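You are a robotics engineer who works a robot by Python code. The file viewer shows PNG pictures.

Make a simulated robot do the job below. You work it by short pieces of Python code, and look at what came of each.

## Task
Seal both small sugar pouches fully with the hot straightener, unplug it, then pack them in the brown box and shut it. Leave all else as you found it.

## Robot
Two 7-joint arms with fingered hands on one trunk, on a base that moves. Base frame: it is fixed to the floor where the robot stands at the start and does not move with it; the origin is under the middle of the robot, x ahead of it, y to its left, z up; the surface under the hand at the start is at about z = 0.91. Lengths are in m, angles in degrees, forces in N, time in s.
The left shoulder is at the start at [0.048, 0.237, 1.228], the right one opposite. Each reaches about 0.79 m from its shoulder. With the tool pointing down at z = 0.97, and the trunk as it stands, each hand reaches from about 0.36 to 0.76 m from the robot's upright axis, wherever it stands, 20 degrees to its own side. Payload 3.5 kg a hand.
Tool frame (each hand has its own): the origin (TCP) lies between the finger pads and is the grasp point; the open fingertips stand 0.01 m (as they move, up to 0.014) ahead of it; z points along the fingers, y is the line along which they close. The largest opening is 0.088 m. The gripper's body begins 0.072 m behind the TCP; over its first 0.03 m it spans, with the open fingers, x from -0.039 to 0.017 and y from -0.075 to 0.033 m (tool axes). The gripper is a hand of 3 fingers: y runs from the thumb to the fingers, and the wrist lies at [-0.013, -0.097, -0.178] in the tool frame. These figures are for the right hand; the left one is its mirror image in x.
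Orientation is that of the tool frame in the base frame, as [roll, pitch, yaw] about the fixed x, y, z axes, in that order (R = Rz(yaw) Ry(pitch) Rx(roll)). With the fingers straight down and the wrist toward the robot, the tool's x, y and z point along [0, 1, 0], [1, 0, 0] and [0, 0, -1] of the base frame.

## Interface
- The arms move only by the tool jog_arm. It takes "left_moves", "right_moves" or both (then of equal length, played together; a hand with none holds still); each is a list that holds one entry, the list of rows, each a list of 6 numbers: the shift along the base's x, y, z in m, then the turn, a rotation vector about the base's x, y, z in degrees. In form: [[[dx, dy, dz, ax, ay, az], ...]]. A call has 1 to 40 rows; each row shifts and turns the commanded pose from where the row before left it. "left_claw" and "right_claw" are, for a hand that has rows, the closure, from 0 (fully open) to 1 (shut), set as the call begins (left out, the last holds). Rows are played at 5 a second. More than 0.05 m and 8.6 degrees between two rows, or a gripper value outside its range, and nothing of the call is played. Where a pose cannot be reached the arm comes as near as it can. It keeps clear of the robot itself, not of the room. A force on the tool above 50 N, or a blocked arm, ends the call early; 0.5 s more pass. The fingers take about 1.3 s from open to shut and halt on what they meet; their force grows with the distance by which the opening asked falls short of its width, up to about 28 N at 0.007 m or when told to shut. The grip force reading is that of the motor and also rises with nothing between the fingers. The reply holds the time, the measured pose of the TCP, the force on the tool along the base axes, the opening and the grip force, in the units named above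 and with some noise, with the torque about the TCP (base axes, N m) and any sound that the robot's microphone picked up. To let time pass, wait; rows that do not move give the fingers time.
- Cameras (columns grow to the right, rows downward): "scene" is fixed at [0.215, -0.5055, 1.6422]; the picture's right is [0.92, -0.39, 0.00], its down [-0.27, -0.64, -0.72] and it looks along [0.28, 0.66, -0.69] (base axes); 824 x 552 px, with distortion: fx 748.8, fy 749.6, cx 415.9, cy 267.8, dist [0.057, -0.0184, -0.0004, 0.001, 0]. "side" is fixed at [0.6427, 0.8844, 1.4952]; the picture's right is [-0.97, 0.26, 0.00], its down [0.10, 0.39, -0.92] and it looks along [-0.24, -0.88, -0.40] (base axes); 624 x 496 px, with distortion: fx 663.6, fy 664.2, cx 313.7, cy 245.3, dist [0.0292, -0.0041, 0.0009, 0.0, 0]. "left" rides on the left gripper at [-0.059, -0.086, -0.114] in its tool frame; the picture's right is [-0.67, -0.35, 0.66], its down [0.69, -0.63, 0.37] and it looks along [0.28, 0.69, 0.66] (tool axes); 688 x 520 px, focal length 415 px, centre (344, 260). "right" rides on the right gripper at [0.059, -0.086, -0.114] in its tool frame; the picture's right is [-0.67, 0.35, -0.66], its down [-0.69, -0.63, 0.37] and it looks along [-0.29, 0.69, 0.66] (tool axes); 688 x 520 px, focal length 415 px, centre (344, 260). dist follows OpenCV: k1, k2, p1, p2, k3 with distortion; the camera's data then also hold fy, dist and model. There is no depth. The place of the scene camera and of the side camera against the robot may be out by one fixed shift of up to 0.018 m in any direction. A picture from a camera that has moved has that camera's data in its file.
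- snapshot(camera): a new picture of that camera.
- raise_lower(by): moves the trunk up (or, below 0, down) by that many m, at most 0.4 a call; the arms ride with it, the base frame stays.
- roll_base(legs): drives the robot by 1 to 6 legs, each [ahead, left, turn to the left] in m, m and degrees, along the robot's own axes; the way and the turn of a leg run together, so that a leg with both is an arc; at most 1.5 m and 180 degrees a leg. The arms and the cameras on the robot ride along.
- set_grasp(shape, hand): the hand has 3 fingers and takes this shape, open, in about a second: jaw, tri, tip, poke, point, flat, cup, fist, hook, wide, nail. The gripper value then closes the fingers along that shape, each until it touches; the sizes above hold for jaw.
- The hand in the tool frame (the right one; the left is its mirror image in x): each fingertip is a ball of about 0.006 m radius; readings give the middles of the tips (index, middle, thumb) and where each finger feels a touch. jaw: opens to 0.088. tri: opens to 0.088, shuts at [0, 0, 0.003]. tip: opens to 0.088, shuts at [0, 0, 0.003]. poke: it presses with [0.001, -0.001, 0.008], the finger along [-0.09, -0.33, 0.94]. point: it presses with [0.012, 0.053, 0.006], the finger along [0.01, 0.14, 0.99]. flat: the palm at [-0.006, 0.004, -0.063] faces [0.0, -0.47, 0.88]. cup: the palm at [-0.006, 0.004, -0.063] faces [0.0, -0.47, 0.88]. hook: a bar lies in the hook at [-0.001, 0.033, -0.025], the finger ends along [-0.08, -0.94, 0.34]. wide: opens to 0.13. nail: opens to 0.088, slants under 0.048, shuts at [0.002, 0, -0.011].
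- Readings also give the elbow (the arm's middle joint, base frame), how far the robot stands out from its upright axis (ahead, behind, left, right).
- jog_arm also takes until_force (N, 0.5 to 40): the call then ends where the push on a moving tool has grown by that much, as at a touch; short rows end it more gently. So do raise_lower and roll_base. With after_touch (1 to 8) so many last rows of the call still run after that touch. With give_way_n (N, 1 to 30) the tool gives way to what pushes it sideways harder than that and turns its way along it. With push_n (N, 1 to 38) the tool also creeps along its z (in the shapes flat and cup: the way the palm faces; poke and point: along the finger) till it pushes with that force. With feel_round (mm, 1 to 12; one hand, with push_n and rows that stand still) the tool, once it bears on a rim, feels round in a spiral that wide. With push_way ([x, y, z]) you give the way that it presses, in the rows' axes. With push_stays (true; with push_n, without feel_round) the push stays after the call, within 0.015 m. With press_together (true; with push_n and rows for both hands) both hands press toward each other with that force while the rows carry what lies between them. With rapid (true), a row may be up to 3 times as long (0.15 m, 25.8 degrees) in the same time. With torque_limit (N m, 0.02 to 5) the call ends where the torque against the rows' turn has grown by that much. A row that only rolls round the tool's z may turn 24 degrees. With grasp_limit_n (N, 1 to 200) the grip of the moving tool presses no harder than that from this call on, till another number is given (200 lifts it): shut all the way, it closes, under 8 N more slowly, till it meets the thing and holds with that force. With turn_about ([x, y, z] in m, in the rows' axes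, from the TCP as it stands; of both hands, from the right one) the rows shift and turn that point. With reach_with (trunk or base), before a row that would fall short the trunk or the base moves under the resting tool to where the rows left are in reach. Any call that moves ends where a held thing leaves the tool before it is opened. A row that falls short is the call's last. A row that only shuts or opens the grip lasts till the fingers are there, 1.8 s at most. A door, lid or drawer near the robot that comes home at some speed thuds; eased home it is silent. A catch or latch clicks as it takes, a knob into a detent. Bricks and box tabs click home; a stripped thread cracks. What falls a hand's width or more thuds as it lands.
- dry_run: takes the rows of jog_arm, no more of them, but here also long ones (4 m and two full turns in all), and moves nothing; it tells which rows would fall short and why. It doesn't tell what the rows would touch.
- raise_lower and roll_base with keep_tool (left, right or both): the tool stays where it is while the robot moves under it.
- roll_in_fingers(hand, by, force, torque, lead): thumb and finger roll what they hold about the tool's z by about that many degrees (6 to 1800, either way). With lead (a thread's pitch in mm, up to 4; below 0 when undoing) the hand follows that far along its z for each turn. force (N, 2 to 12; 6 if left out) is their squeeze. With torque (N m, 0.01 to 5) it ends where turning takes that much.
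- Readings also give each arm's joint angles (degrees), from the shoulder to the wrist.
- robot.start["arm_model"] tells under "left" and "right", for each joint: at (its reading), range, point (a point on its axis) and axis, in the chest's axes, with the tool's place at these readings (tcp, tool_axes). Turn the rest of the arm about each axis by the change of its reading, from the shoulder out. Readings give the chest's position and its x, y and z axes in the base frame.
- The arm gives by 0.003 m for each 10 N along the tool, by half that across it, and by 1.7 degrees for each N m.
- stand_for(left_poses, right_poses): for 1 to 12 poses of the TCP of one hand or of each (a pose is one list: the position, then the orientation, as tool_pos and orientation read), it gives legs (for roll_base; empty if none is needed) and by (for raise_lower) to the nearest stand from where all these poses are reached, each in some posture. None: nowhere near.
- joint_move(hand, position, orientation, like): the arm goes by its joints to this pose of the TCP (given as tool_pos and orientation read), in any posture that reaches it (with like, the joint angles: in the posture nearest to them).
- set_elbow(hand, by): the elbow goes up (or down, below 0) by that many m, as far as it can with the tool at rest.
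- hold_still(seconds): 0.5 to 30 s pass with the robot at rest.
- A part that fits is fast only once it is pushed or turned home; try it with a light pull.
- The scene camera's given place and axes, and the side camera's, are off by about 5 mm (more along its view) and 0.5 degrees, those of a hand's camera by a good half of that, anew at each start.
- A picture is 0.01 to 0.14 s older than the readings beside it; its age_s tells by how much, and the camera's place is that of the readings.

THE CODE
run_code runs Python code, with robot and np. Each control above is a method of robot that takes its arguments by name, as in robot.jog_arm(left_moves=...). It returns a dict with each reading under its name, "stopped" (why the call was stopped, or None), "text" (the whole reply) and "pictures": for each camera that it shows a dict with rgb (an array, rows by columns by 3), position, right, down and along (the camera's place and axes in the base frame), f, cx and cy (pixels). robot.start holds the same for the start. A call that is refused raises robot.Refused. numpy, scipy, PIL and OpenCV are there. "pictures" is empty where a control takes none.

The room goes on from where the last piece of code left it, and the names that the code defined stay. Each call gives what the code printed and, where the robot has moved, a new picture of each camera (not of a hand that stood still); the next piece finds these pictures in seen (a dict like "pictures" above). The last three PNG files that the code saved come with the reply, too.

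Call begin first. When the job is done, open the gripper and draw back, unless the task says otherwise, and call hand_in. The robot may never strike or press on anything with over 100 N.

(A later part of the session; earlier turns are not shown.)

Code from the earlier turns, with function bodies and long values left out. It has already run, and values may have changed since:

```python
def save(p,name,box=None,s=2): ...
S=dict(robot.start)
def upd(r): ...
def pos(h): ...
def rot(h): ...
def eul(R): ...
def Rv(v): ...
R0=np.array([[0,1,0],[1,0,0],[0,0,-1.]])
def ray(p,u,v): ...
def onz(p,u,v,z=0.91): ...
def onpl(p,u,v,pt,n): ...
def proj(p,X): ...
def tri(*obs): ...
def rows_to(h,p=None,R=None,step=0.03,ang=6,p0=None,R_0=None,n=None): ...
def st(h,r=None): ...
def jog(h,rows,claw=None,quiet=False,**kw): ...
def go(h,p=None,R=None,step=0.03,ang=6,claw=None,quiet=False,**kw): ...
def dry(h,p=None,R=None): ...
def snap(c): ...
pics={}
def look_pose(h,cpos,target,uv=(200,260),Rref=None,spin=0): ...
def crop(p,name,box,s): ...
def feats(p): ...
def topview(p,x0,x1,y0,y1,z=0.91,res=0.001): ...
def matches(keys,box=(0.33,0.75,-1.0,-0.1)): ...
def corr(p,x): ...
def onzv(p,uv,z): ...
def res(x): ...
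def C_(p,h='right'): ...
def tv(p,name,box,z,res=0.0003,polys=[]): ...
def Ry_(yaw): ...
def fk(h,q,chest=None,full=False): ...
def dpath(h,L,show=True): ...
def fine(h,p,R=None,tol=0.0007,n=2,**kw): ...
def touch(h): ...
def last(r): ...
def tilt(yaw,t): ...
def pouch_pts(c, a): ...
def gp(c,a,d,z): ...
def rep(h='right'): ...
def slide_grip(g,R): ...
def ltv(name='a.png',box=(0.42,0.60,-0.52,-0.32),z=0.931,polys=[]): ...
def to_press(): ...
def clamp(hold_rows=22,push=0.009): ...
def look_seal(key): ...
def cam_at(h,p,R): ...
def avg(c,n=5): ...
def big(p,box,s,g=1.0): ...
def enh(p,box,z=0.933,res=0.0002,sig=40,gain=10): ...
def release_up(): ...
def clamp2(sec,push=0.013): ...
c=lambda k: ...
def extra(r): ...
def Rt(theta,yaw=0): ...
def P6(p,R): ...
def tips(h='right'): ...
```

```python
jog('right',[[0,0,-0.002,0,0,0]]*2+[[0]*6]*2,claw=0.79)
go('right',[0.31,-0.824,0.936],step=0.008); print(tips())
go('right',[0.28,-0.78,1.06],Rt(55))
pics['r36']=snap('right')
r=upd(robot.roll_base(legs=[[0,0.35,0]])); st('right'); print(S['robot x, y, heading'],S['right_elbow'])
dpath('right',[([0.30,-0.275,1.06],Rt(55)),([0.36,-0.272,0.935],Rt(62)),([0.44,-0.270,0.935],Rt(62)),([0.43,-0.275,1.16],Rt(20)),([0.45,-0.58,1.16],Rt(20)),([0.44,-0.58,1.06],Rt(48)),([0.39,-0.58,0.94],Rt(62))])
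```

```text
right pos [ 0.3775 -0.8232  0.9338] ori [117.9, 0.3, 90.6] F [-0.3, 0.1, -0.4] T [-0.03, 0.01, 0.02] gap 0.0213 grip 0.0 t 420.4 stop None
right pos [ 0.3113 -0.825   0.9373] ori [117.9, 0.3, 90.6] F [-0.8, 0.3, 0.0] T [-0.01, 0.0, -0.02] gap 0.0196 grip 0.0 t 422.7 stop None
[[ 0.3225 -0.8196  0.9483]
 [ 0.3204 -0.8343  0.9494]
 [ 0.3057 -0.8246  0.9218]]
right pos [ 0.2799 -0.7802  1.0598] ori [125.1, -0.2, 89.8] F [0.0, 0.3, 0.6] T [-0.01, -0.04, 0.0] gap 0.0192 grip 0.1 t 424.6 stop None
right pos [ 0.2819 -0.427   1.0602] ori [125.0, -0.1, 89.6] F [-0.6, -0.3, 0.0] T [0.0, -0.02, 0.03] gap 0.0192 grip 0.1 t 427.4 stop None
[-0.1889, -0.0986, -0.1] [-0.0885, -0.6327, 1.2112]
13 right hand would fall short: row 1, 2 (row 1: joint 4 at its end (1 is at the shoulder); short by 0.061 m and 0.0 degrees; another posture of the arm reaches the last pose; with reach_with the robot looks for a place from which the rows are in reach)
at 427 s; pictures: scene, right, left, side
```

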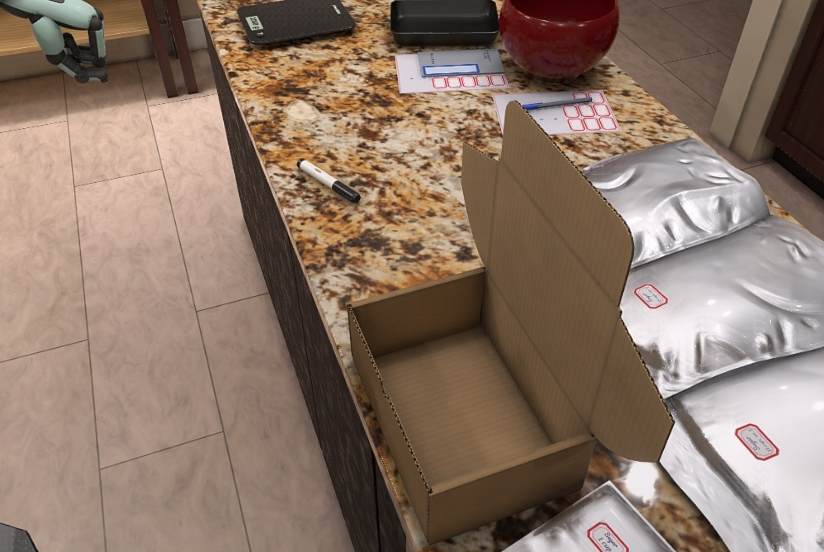

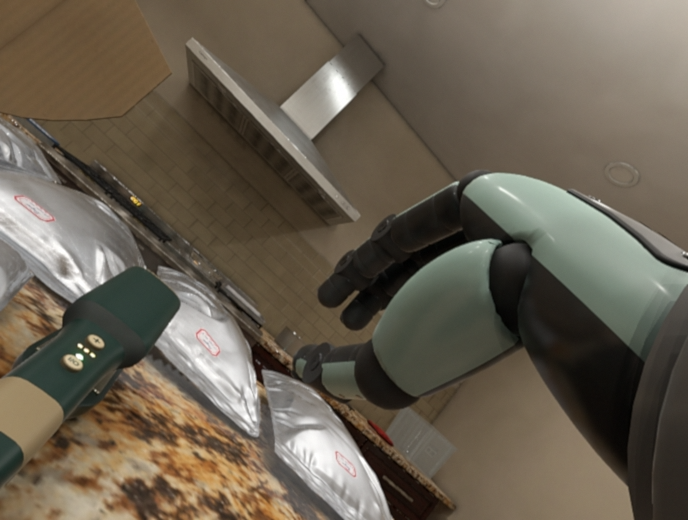

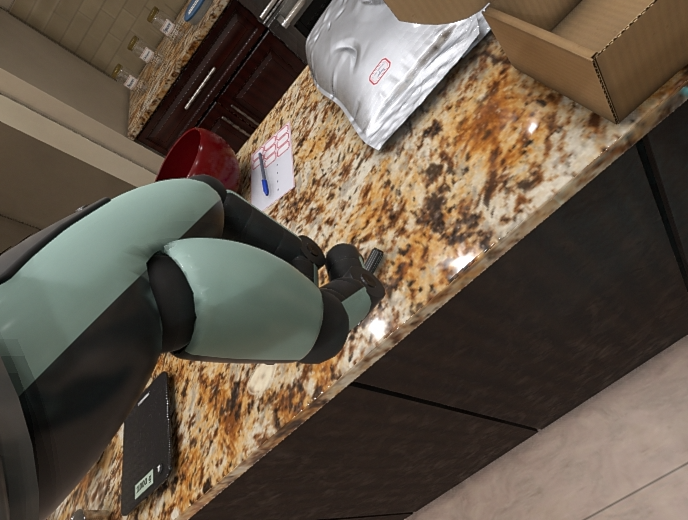

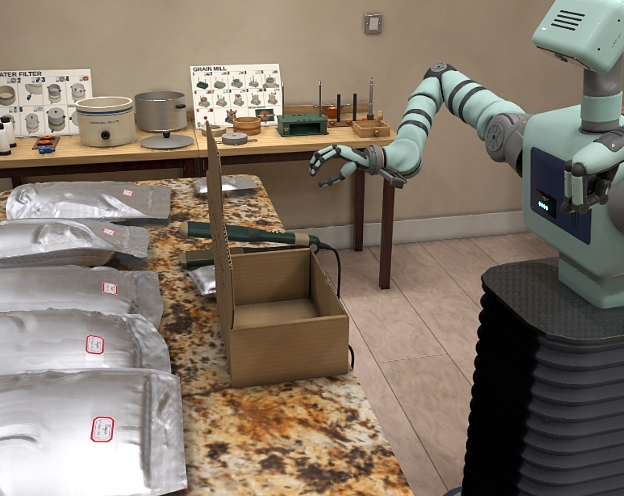

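```python
dpath('right',[([0.38,-0.36,1.07],Rt(55)),([0.375,-0.275,1.03],Rt(55)),([0.375,-0.273,0.936],Rt(60)),([0.44,-0.270,0.935],Rt(60)),([0.43,-0.275,1.16],Rt(20)),([0.45,-0.58,1.16],Rt(20)),([0.44,-0.58,1.06],Rt(48)),([0.39,-0.58,0.94],Rt(62))])
go('right',[0.38,-0.36,1.08],Rt(55)); go('right',[0.378,-0.273,1.04],Rt(55)); print(S['right_elbow'])
go('right',[0.378,-0.273,0.945],Rt(59),step=0.012,until_force=3); print(S['right_elbow'])
fine('right',[0.378,-0.273,0.936],Rt(60)); print(tips())
pics['r37']=avg('right'); save(pics['r37'],'a.png',(100,150,460,470),4)
```

```text
13 every row is in reach
right pos [ 0.3806 -0.3597  1.0813] ori [125.3, -0.1, 90.0] F [0.4, 0.0, 0.3] T [-0.03, -0.01, -0.02] gap 0.0192 grip 0.0 t 428.9 stop None
right pos [ 0.377  -0.2749  1.0375] ori [124.8, 0.0, 90.1] F [-1.1, 0.8, 0.2] T [0.02, 0.04, 0.01] gap 0.0192 grip 0.0 t 430.7 stop None
[0.0606, -0.55, 1.0178]
right pos [ 0.3779 -0.2728  0.9445] ori [121.2, 0.0, 90.0] F [0.1, 0.0, 0.4] T [0.03, 0.02, -0.01] gap 0.0192 grip 0.0 t 434.8 stop None
[0.0371, -0.542, 0.9804]
right pos [ 0.3789 -0.2727  0.9345] ori [120.0, -0.4, 89.9] F [-0.5, 0.5, -1.0] T [-0.03, -0.01, 0.01] gap 0.0192 grip 0.0 t 435.8 stop None
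[[ 0.3906 -0.2676  0.9451]
 [ 0.3883 -0.2823  0.9461]
 [ 0.3727 -0.2721  0.9192]]
at 436 s; pictures: scene, right, side, a.png
```

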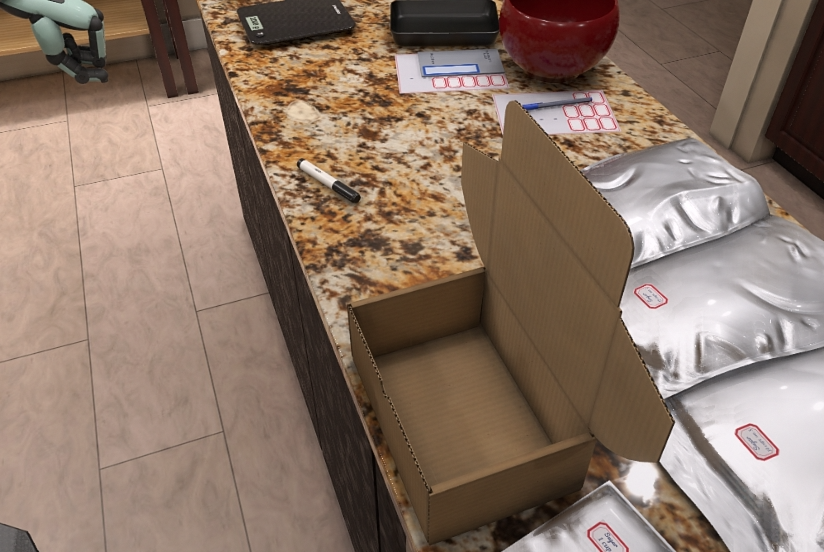

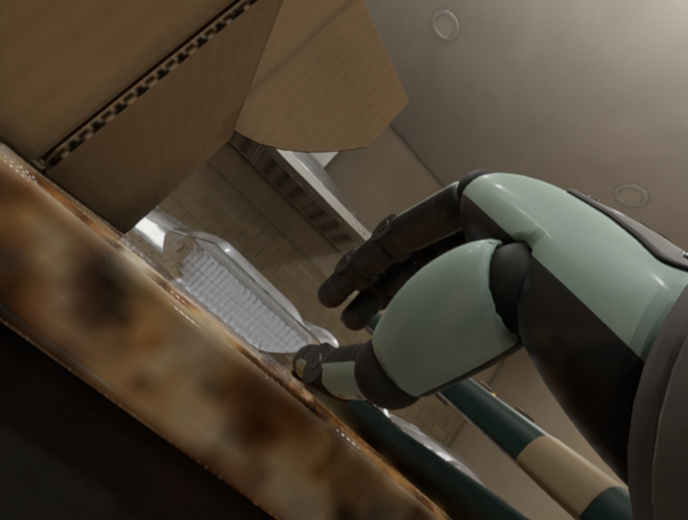

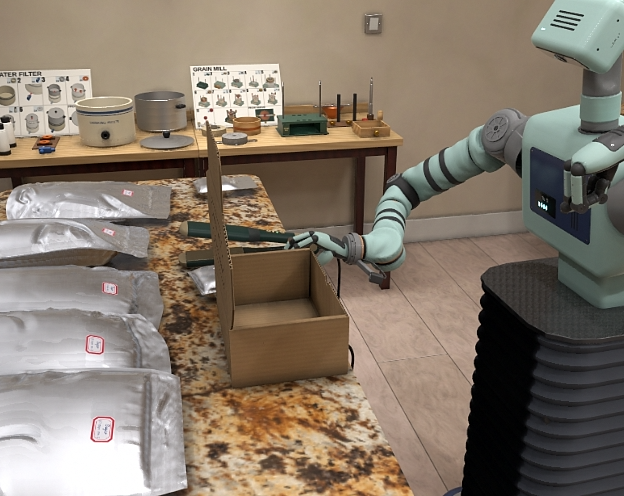

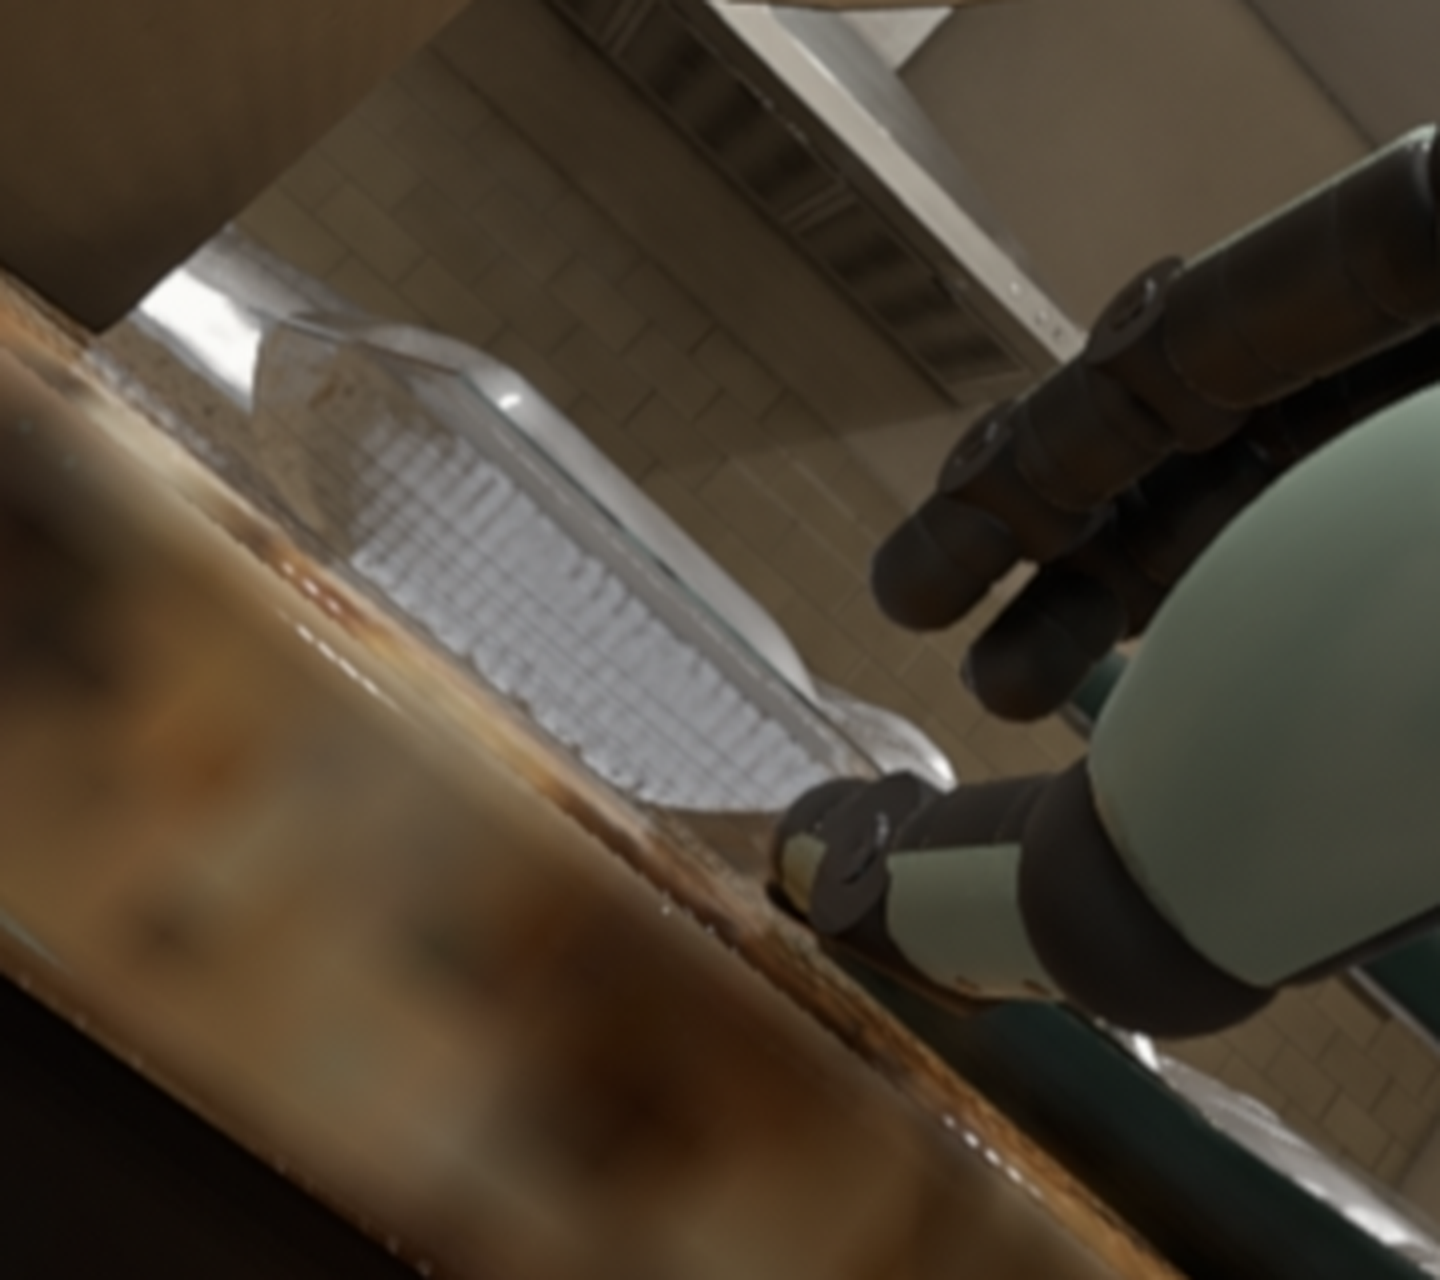

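```python
r=upd(robot.set_elbow(hand='right',by=0.15)); print(S['right_elbow']); st('right')
fine('right',[0.39,-0.272,0.9358],Rt(60)); print(tips())
r=go('right',[0.44,-0.2695,pos('right')[2]],step=0.005,until_force=2); print(tips(),S['right_elbow'])
pics['r38']=avg('right'); save(pics['r38'],'a.png',(100,150,460,470),4); crop(snap('side'),'b.png',(240,180,420,300),7)
```

```text
[0.1317, -0.5107, 1.1182]
right pos [ 0.3778 -0.2747  0.9359] ori [119.9, -0.4, 90.0] F [-0.1, -1.0, 1.2] T [0.01, -0.02, 0.02] gap 0.0192 grip 0.0 t 437.3 stop None
right pos [ 0.3906 -0.2707  0.9368] ori [120.3, 0.0, 90.1] F [0.1, 0.5, -0.5] T [0.01, 0.02, 0.0] gap 0.0192 grip 0.1 t 438.8 stop None
[[ 0.4023 -0.2655  0.9473]
 [ 0.4001 -0.2802  0.9484]
 [ 0.3844 -0.2702  0.9216]]
right pos [ 0.4407 -0.2698  0.9375] ori [120.2, 0.1, 90.0] F [0.0, 0.7, -0.1] T [0.02, -0.02, 0.0] gap 0.0192 grip 0.1 t 441.3 stop None
[[ 0.4524 -0.2646  0.948 ]
 [ 0.4501 -0.2793  0.9492]
 [ 0.4345 -0.2693  0.9223]] [0.1316, -0.5026, 1.1011]
at 441 s; pictures: scene, right, side, a.png, b.png
```

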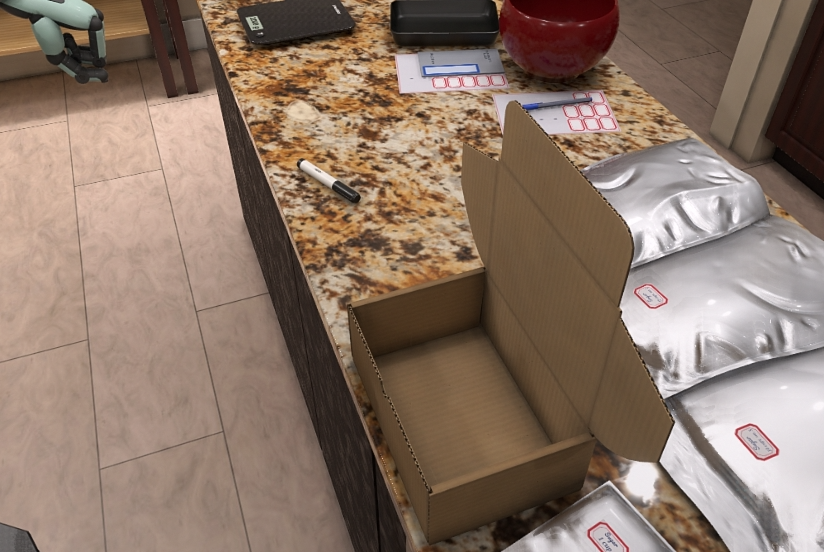

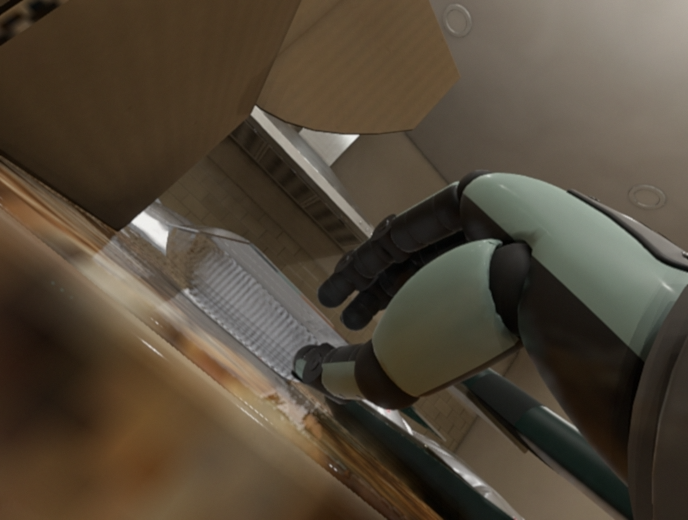

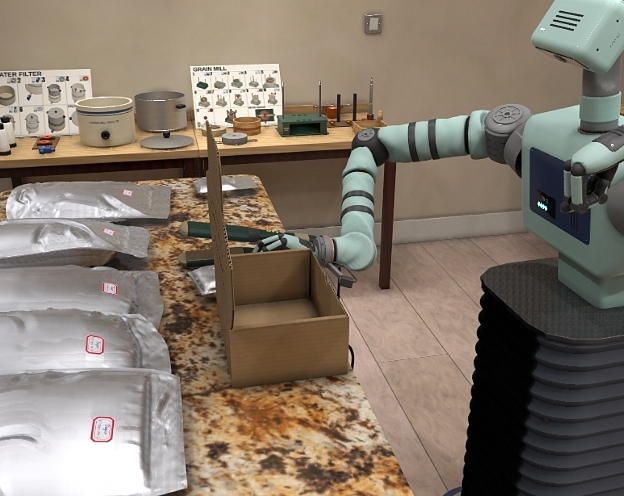

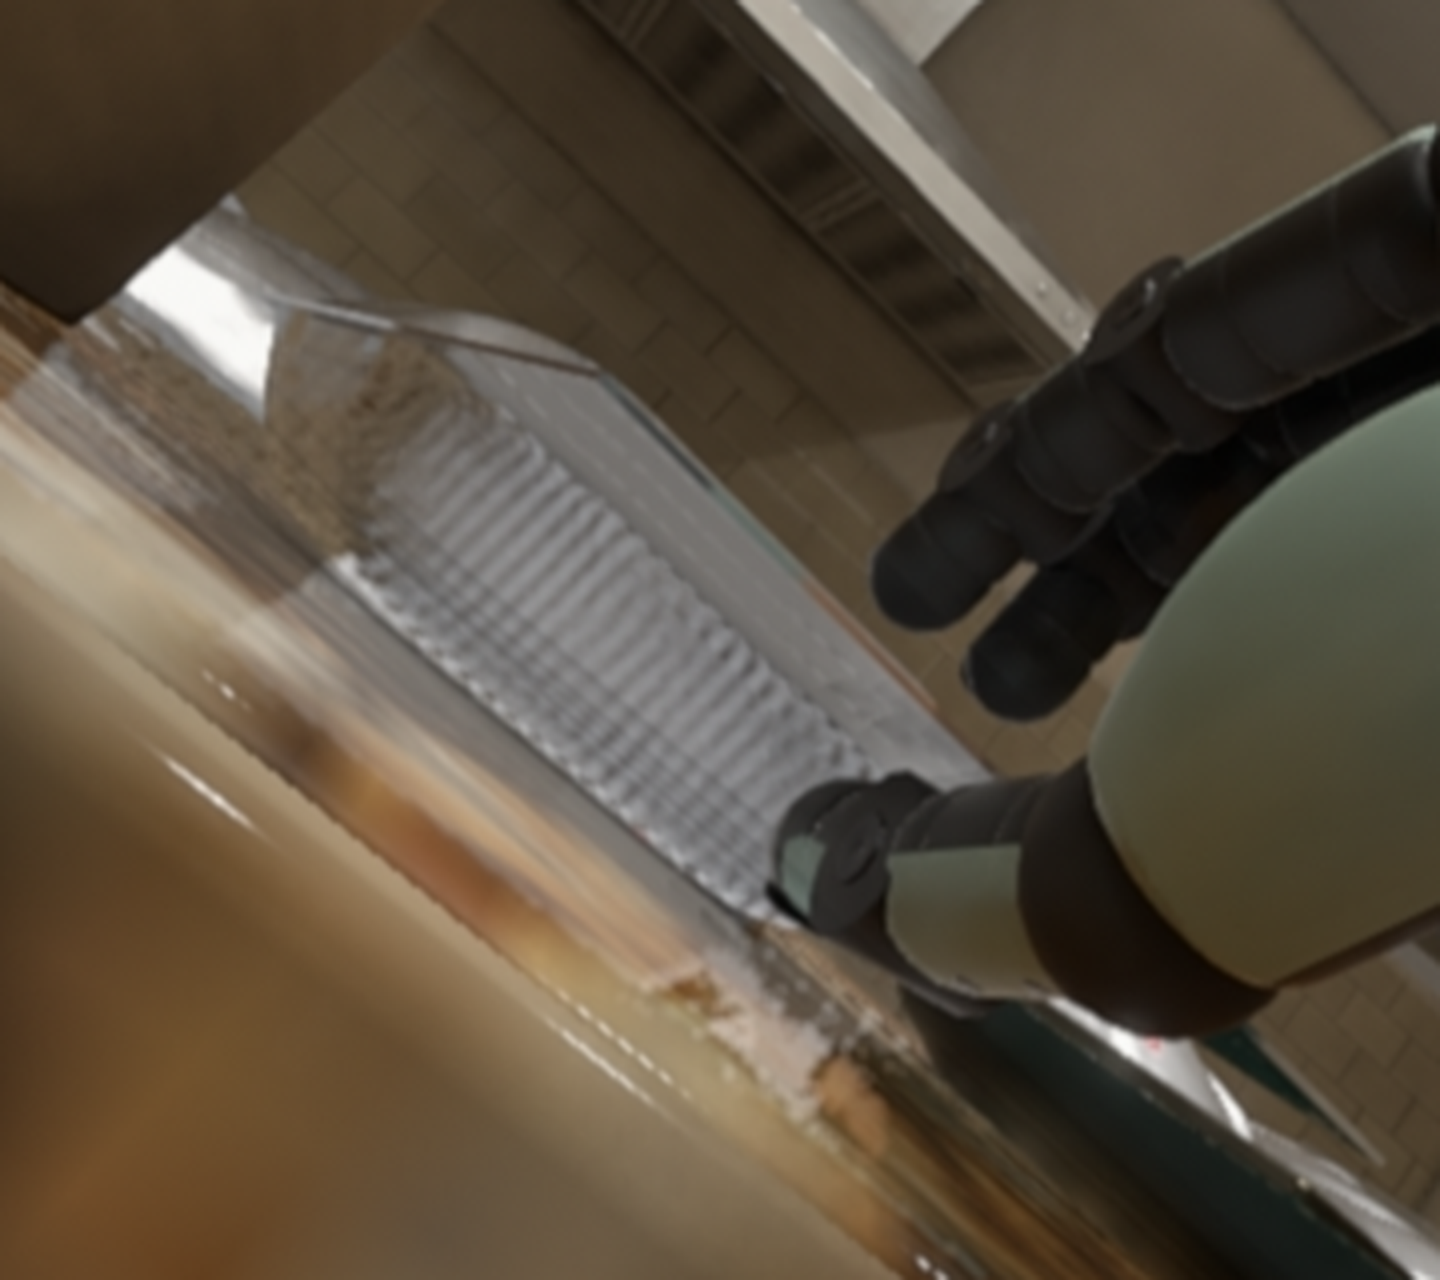

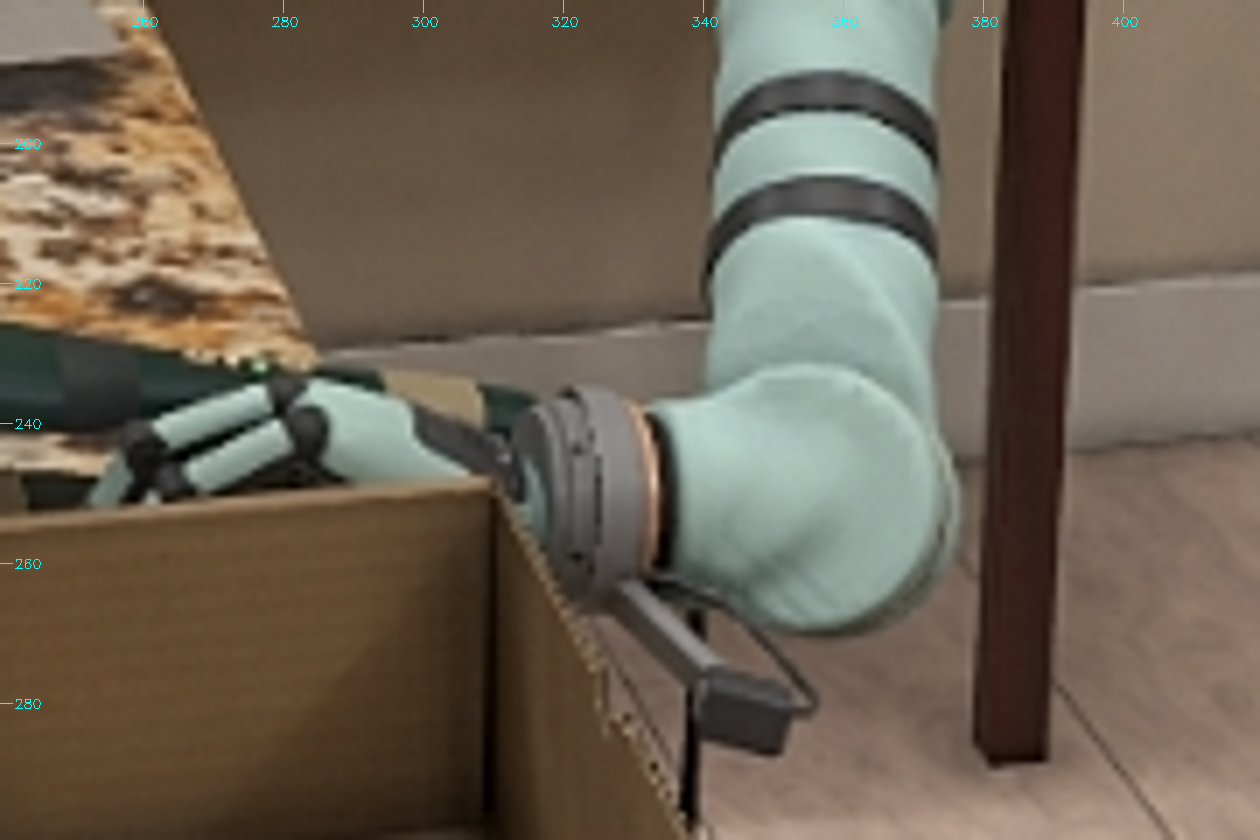

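```python
r=jog('right',[[0,0,0.001,0,0,0]]*2+[[0]*6]*6,claw=1.0,grasp_limit_n=24); rep()
r=go('right',pos('right')+[0.004,0,0.03],Rt(55),step=0.005); r=jog('right',[[0]*6]*3); rep()
pics['edge1']=avg('right')
go('right',[0.45,-0.275,1.01],Rt(38,5),step=0.008,ang=3); rep()
go('right',[0.445,-0.278,1.045],Rt(22,5),step=0.008,ang=3); rep()
go('right',[0.44,-0.28,1.065],Rt(12,5),step=0.008,ang=3); r=jog('right',[[0]*6]*6); rep()
crop(pics['edge1'],'a.png',(230,200,370,340),8)
```

```text
right pos [ 0.4392 -0.2701  0.9408] ori [119.1, 0.2, 90.0] F [1.8, -0.1, 5.1] T [-0.11, -0.58, 0.02] gap 0.0031 grip 23.8 t 443.1 stop None
    [0.81, 0.18, 1.64] [[0.0055, 0.0013, 0.0029], [-0.0112, 0.0025, 0.0019], [0.001, -0.0094, 0.0009]] [[0.0048, -0.0013, 0.0039], [-0.0146, -0.0003, 0.0084], [0.0006, -0.0146, -0.0214]]
right pos [ 0.4448 -0.2698  0.9696] ori [125.7, -0.1, 90.0] F [0.6, 0.0, 0.3] T [0.0, -0.14, -0.03] gap 0.0005 grip 23.8 t 444.9 stop None
right pos [ 0.4447 -0.27    0.9698] ori [125.7, 0.0, 90.0] F [-0.1, 0.2, -0.2] T [0.02, -0.11, 0.01] gap 0.0004 grip 24.1 t 445.6 stop None
    [0.39, -0.14, 0.38] [[0.0056, -0.0016, 0.0028], [-0.0092, -0.0001, 0.0013], [-0.0008, -0.0101, 0.0006]] [[0.004, -0.0046, 0.0032], [-0.0118, -0.0033, 0.0053], [-0.0013, -0.0067, 0.0003]]
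right pos [ 0.449  -0.2757  1.0101] ori [141.9, 0.0, 94.9] F [0.5, 0.5, -0.8] T [-0.07, -0.09, -0.02] gap 0.0004 grip 23.6 t 447.9 stop None
    [0.39, -0.14, 0.38] [[0.0043, -0.0027, 0.0024], [-0.011, 0.0005, 0.0015], [-0.0023, -0.0102, 0.0016]] [[0.0039, -0.0058, 0.002], [-0.0126, -0.0036, 0.0041], [-0.0013, -0.0072, 0.0004]]
right pos [ 0.4457 -0.2759  1.043 ] ori [158.2, 0.1, 95.1] F [-0.3, -0.4, -1.0] T [-0.01, 0.03, 0.0] gap 0.001 grip 23.4 t 449.4 stop None
    [0.39, -0.14, 0.38] [[0.0051, -0.004, 0.0008], [-0.011, 0.0005, 0.0015], [-0.0023, -0.0102, 0.0016]] [[0.0035, -0.0063, 0.0013], [-0.0128, -0.0027, 0.0013], [-0.0024, -0.0063, 0.0007]]
right pos [ 0.4398 -0.2795  1.0654] ori [168.2, 0.0, 94.7] F [0.5, -0.4, -2.4] T [0.0, 0.01, 0.0] gap 0.0008 grip 24.4 t 450.6 stop None
right pos [ 0.4399 -0.2797  1.0655] ori [168.2, 0.1, 94.6] F [0.9, -0.2, -2.9] T [0.02, -0.01, 0.02] gap 0.0009 grip 24.5 t 451.9 stop None
    [-0.05, 0.12, -1.88] [[0.0049, -0.0027, 0.002], [-0.0098, 0.0001, 0.0017], [-0.0019, -0.0094, 0.0012]] [[0.004, -0.0059, 0.0016], [-0.01, -0.0018, 0.0002], [-0.0008, -0.0059, 0.0009]]
at 452 s; pictures: scene, right, side, a.png
```

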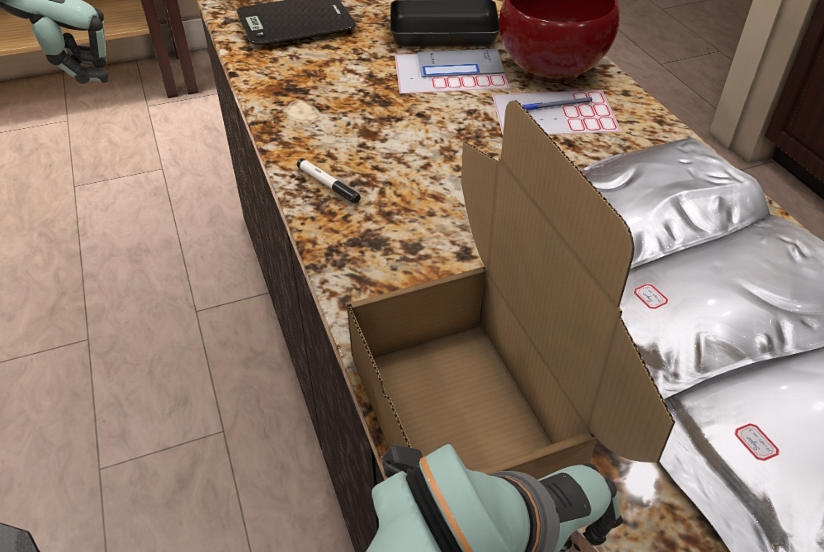

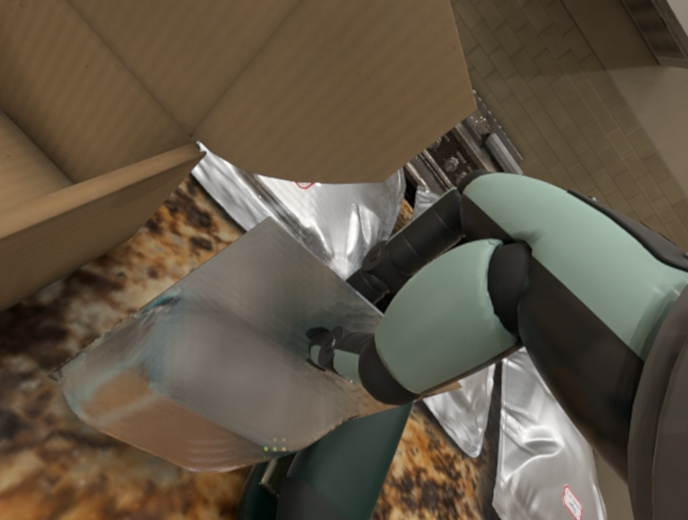

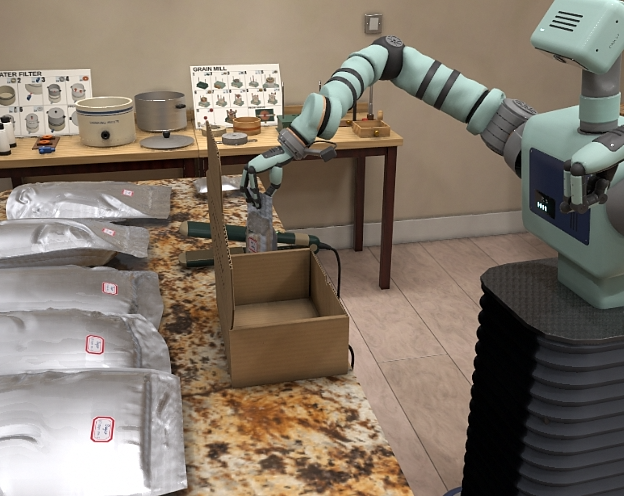

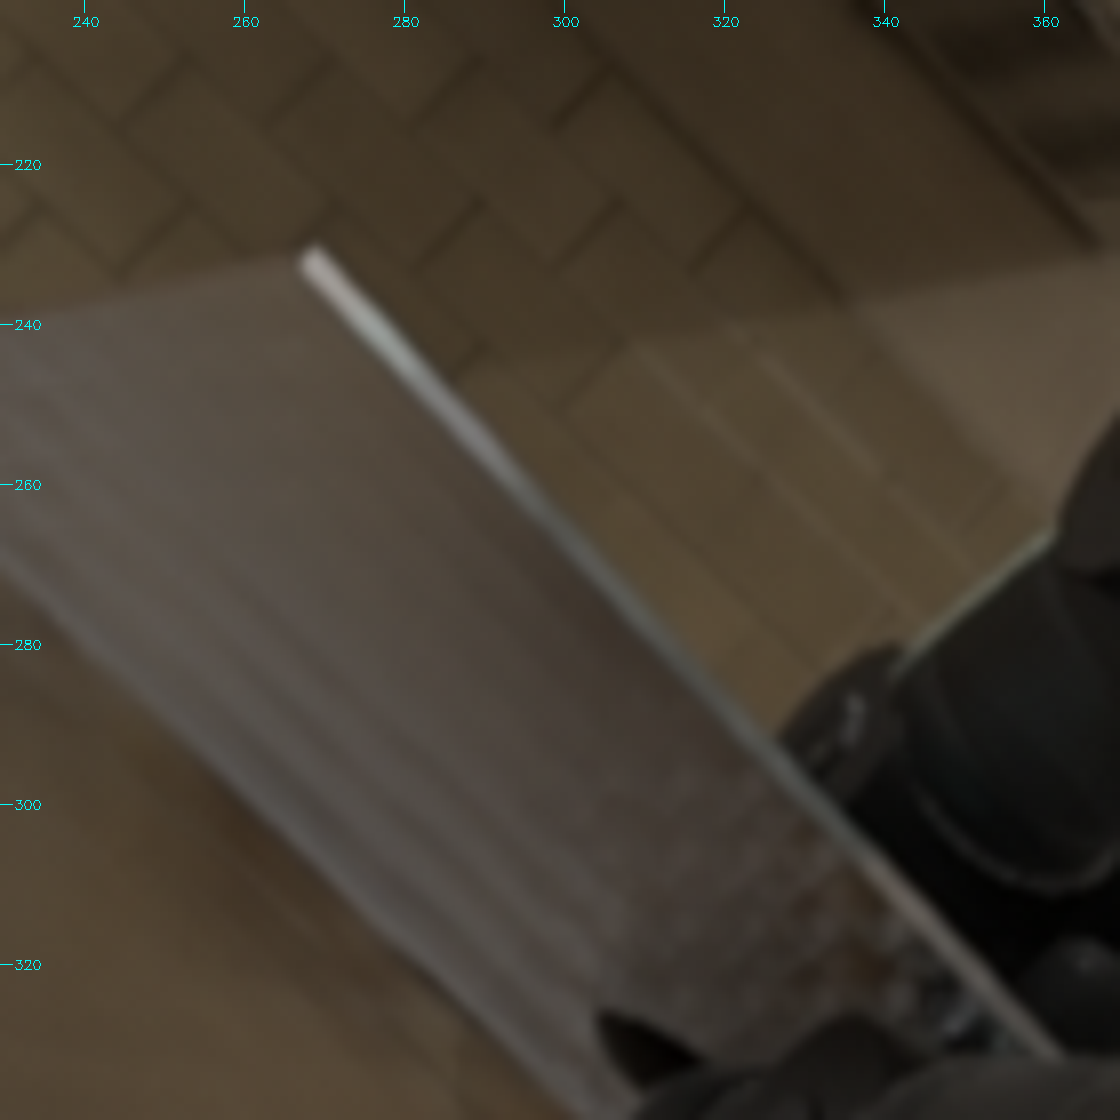

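```python
go('right',[0.43,-0.28,1.16],Rt(15,0),step=0.012); 
go('right',[0.43,-0.57,1.16],Rt(15,0),step=0.014); rep()
go('right',[0.435,-0.57,1.062],Rt(48),step=0.008,ang=3); r=jog('right',[[0]*6]*3); rep()
go('right',[0.425,-0.57,1.025],step=0.005); r=jog('right',[[0]*6]*3); rep()
```

```text
right pos [ 0.4301 -0.2814  1.16  ] ori [164.7, -0.2, 90.0] F [0.0, -0.7, -1.9] T [-0.05, 0.0, -0.03] gap 0.0009 grip 23.9 t 454.0 stop None
right pos [ 0.4298 -0.5685  1.1602] ori [165.0, 0.3, 90.2] F [-0.6, 0.1, -3.1] T [0.01, -0.02, 0.03] gap 0.0 grip 23.8 t 459.1 stop None
    [-0.05, 0.12, -1.88] [[0.0051, -0.0005, 0.0012], [-0.0087, -0.0005, 0.0007], [0.0007, -0.0092, 0.0014]] [[0.0046, -0.0043, 0.0019], [-0.0082, -0.0053, 0.0007], [0.0012, -0.006, 0.0025]]
right pos [ 0.4356 -0.5698  1.0617] ori [132.1, -0.6, 90.6] F [0.4, -0.1, -2.6] T [0.01, 0.09, -0.01] gap 0.0 grip 24.1 t 462.2 stop None
right pos [ 0.4351 -0.5697  1.062 ] ori [131.9, -0.3, 89.9] F [0.2, 0.2, -1.9] T [-0.01, 0.09, 0.01] gap 0.0 grip 23.8 t 462.9 stop None
    [0.06, -0.09, -1.95] [[0.0051, -0.0005, 0.0012], [-0.009, 0.0004, 0.0015], [0.0007, -0.0092, 0.0014]] [[0.0053, -0.0032, 0.0012], [-0.0088, -0.0043, 0.0016], [0.0008, -0.0046, 0.0011]]
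right pos [ 0.4243 -0.5685  1.0254] ori [131.8, -0.3, 90.0] F [-0.2, 0.1, -0.9] T [-0.05, 0.04, 0.01] gap 0.0 grip 24.0 t 464.9 stop None
right pos [ 0.4242 -0.5685  1.0253] ori [131.9, -0.3, 90.1] F [-0.1, 0.8, -1.2] T [-0.01, 0.03, -0.02] gap 0.0 grip 23.4 t 465.6 stop None
    [-0.26, -0.07, -0.43] [[0.0051, -0.0005, 0.0012], [-0.0077, 0.0006, 0.0019], [-0.0003, -0.0088, 0.0004]] [[0.0055, -0.0042, 0.0016], [-0.0083, -0.0029, 0.0003], [-0.0003, -0.0052, 0.0019]]
at 466 s; pictures: scene, right, side
```

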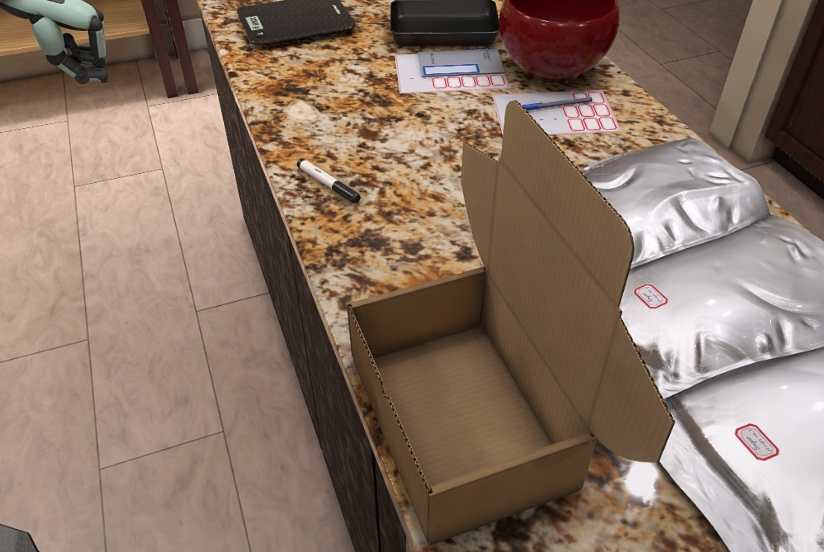

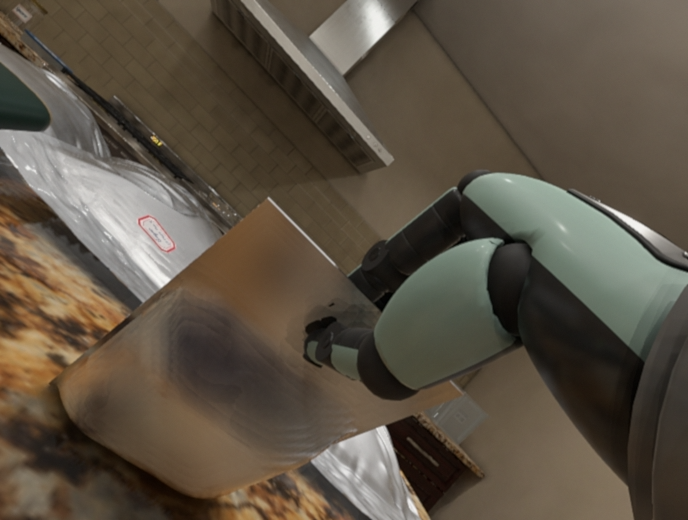

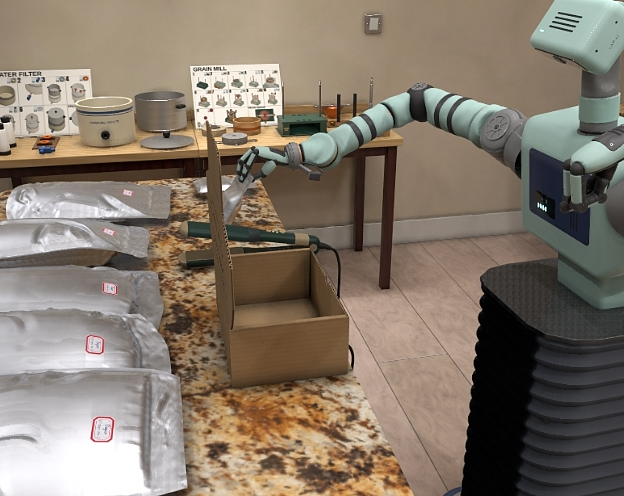

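```python
go('right',[0.402,-0.57,0.995],Rt(55),step=0.006,ang=3)
go('right',[0.388,-0.57,0.96],Rt(62),step=0.006,ang=3)
go('right',[0.386,-0.57,0.944],Rt(62),step=0.005,ang=3)
jog('right',[[0,0,-0.003,0,0,0]]*3+[[0]*6]*2,claw=0.79); print(tips())
go('right',[0.32,-0.57,0.936],step=0.008); print(tips())
go('right',[0.30,-0.56,1.06],Rt(55)); go('right',[0.28,-0.40,1.12],R0)
print(S['right_elbow'],S['right_joint angles'])
r=upd(robot.roll_base(legs=[[0,-0.35,0],[0.165,0,0]])); st('right'); st('left'); print(S['robot x, y, heading'],S['right_elbow'])
```

```text
right pos [ 0.4028 -0.572   0.9941] ori [124.9, -0.2, 90.1] F [-0.9, 0.0, 0.7] T [0.02, -0.01, 0.02] gap 0.0 grip 23.9 t 467.9 stop None
right pos [ 0.3873 -0.5684  0.9619] ori [118.0, 0.4, 89.9] F [-2.2, -1.1, 2.1] T [-0.03, -0.12, 0.01] gap 0.0 grip 24.3 t 469.8 stop None
right pos [ 0.3847 -0.5694  0.9469] ori [117.1, 0.2, 90.0] F [-2.1, -0.2, 5.7] T [-0.04, -0.61, -0.05] gap 0.0 grip 24.0 t 471.0 stop None
right pos [ 0.3874 -0.5708  0.934 ] ori [118.3, 0.0, 90.0] F [-0.3, -0.4, 1.6] T [0.01, 0.03, 0.04] gap 0.022 grip 0.0 t 472.5 stop None
[[ 0.3975 -0.5662  0.9469]
 [ 0.3974 -0.5799  0.9462]
 [ 0.381  -0.5711  0.918 ]]
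right pos [ 0.3197 -0.5702  0.9356] ori [118.3, 0.0, 90.0] F [-0.2, 0.0, 0.4] T [0.01, 0.03, -0.02] gap 0.0191 grip 0.1 t 474.8 stop None
[[ 0.3295 -0.5647  0.9475]
 [ 0.3297 -0.5793  0.9478]
 [ 0.315  -0.5705  0.9205]]
right pos [ 0.2987 -0.5599  1.0595] ori [124.9, -0.3, 89.8] F [1.0, -0.2, -0.1] T [0.01, -0.02, -0.02] gap 0.0189 grip 0.1 t 476.5 stop None
right pos [ 0.2806 -0.4007  1.1195] ori [-180.0, 0.1, 90.2] F [0.2, 0.5, -1.1] T [-0.01, 0.02, 0.01] gap 0.0189 grip 0.0 t 479.5 stop None
[-0.0423, -0.5914, 1.2885] [-48.8, 123.6, 73.4, 113.4, 110.8, -74.4, 70.5]
right pos [ 0.4457 -0.7551  1.1191] ori [-180.0, 0.1, 90.3] F [-0.4, -0.3, 0.2] T [0.03, -0.01, -0.01] gap 0.0189 grip 0.0 t 483.4 stop None
left pos [ 0.3357 -0.0541  1.2205] ori [-179.8, -0.4, 89.9] F [-0.4, -0.3, -0.2] T [0.01, 0.01, 0.01] gap 0.0001 grip 0.0 t 483.4 stop None
[-0.0271, -0.4601, 0.1] [0.1221, -0.9467, 1.2913]
at 483 s; pictures: scene, right, left, side
```

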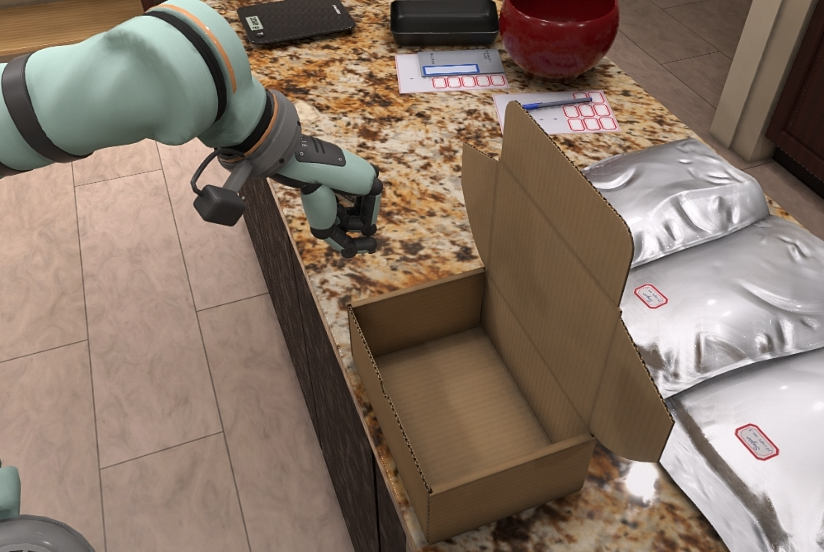

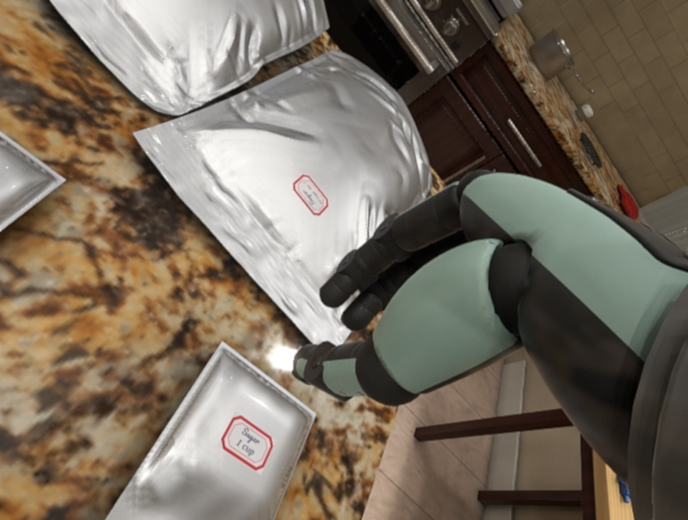

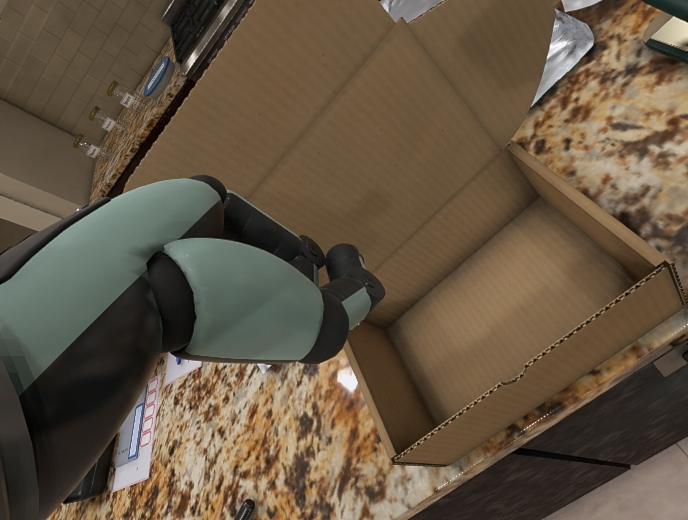

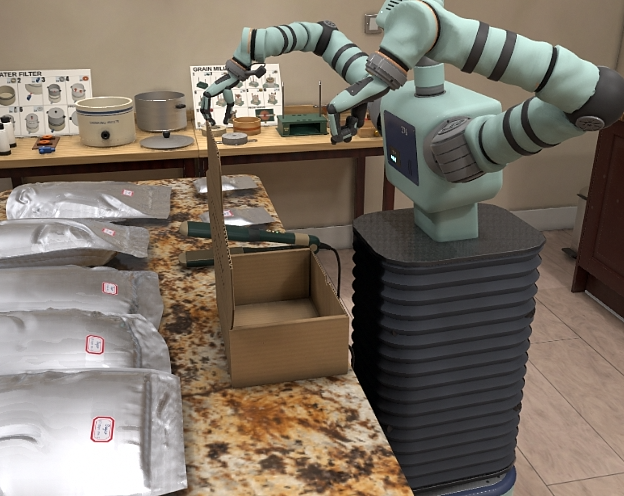

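```python
print(pos('right'),eul(rot('right')))
p=snap('right'); 
save(p,'a.png')
save(snap('scene'),'b.png')
```

```text
[ 0.4457 -0.7551  1.1191] [-180.     0.1   90.3]
at 483 s; pictures: a.png, b.png
```

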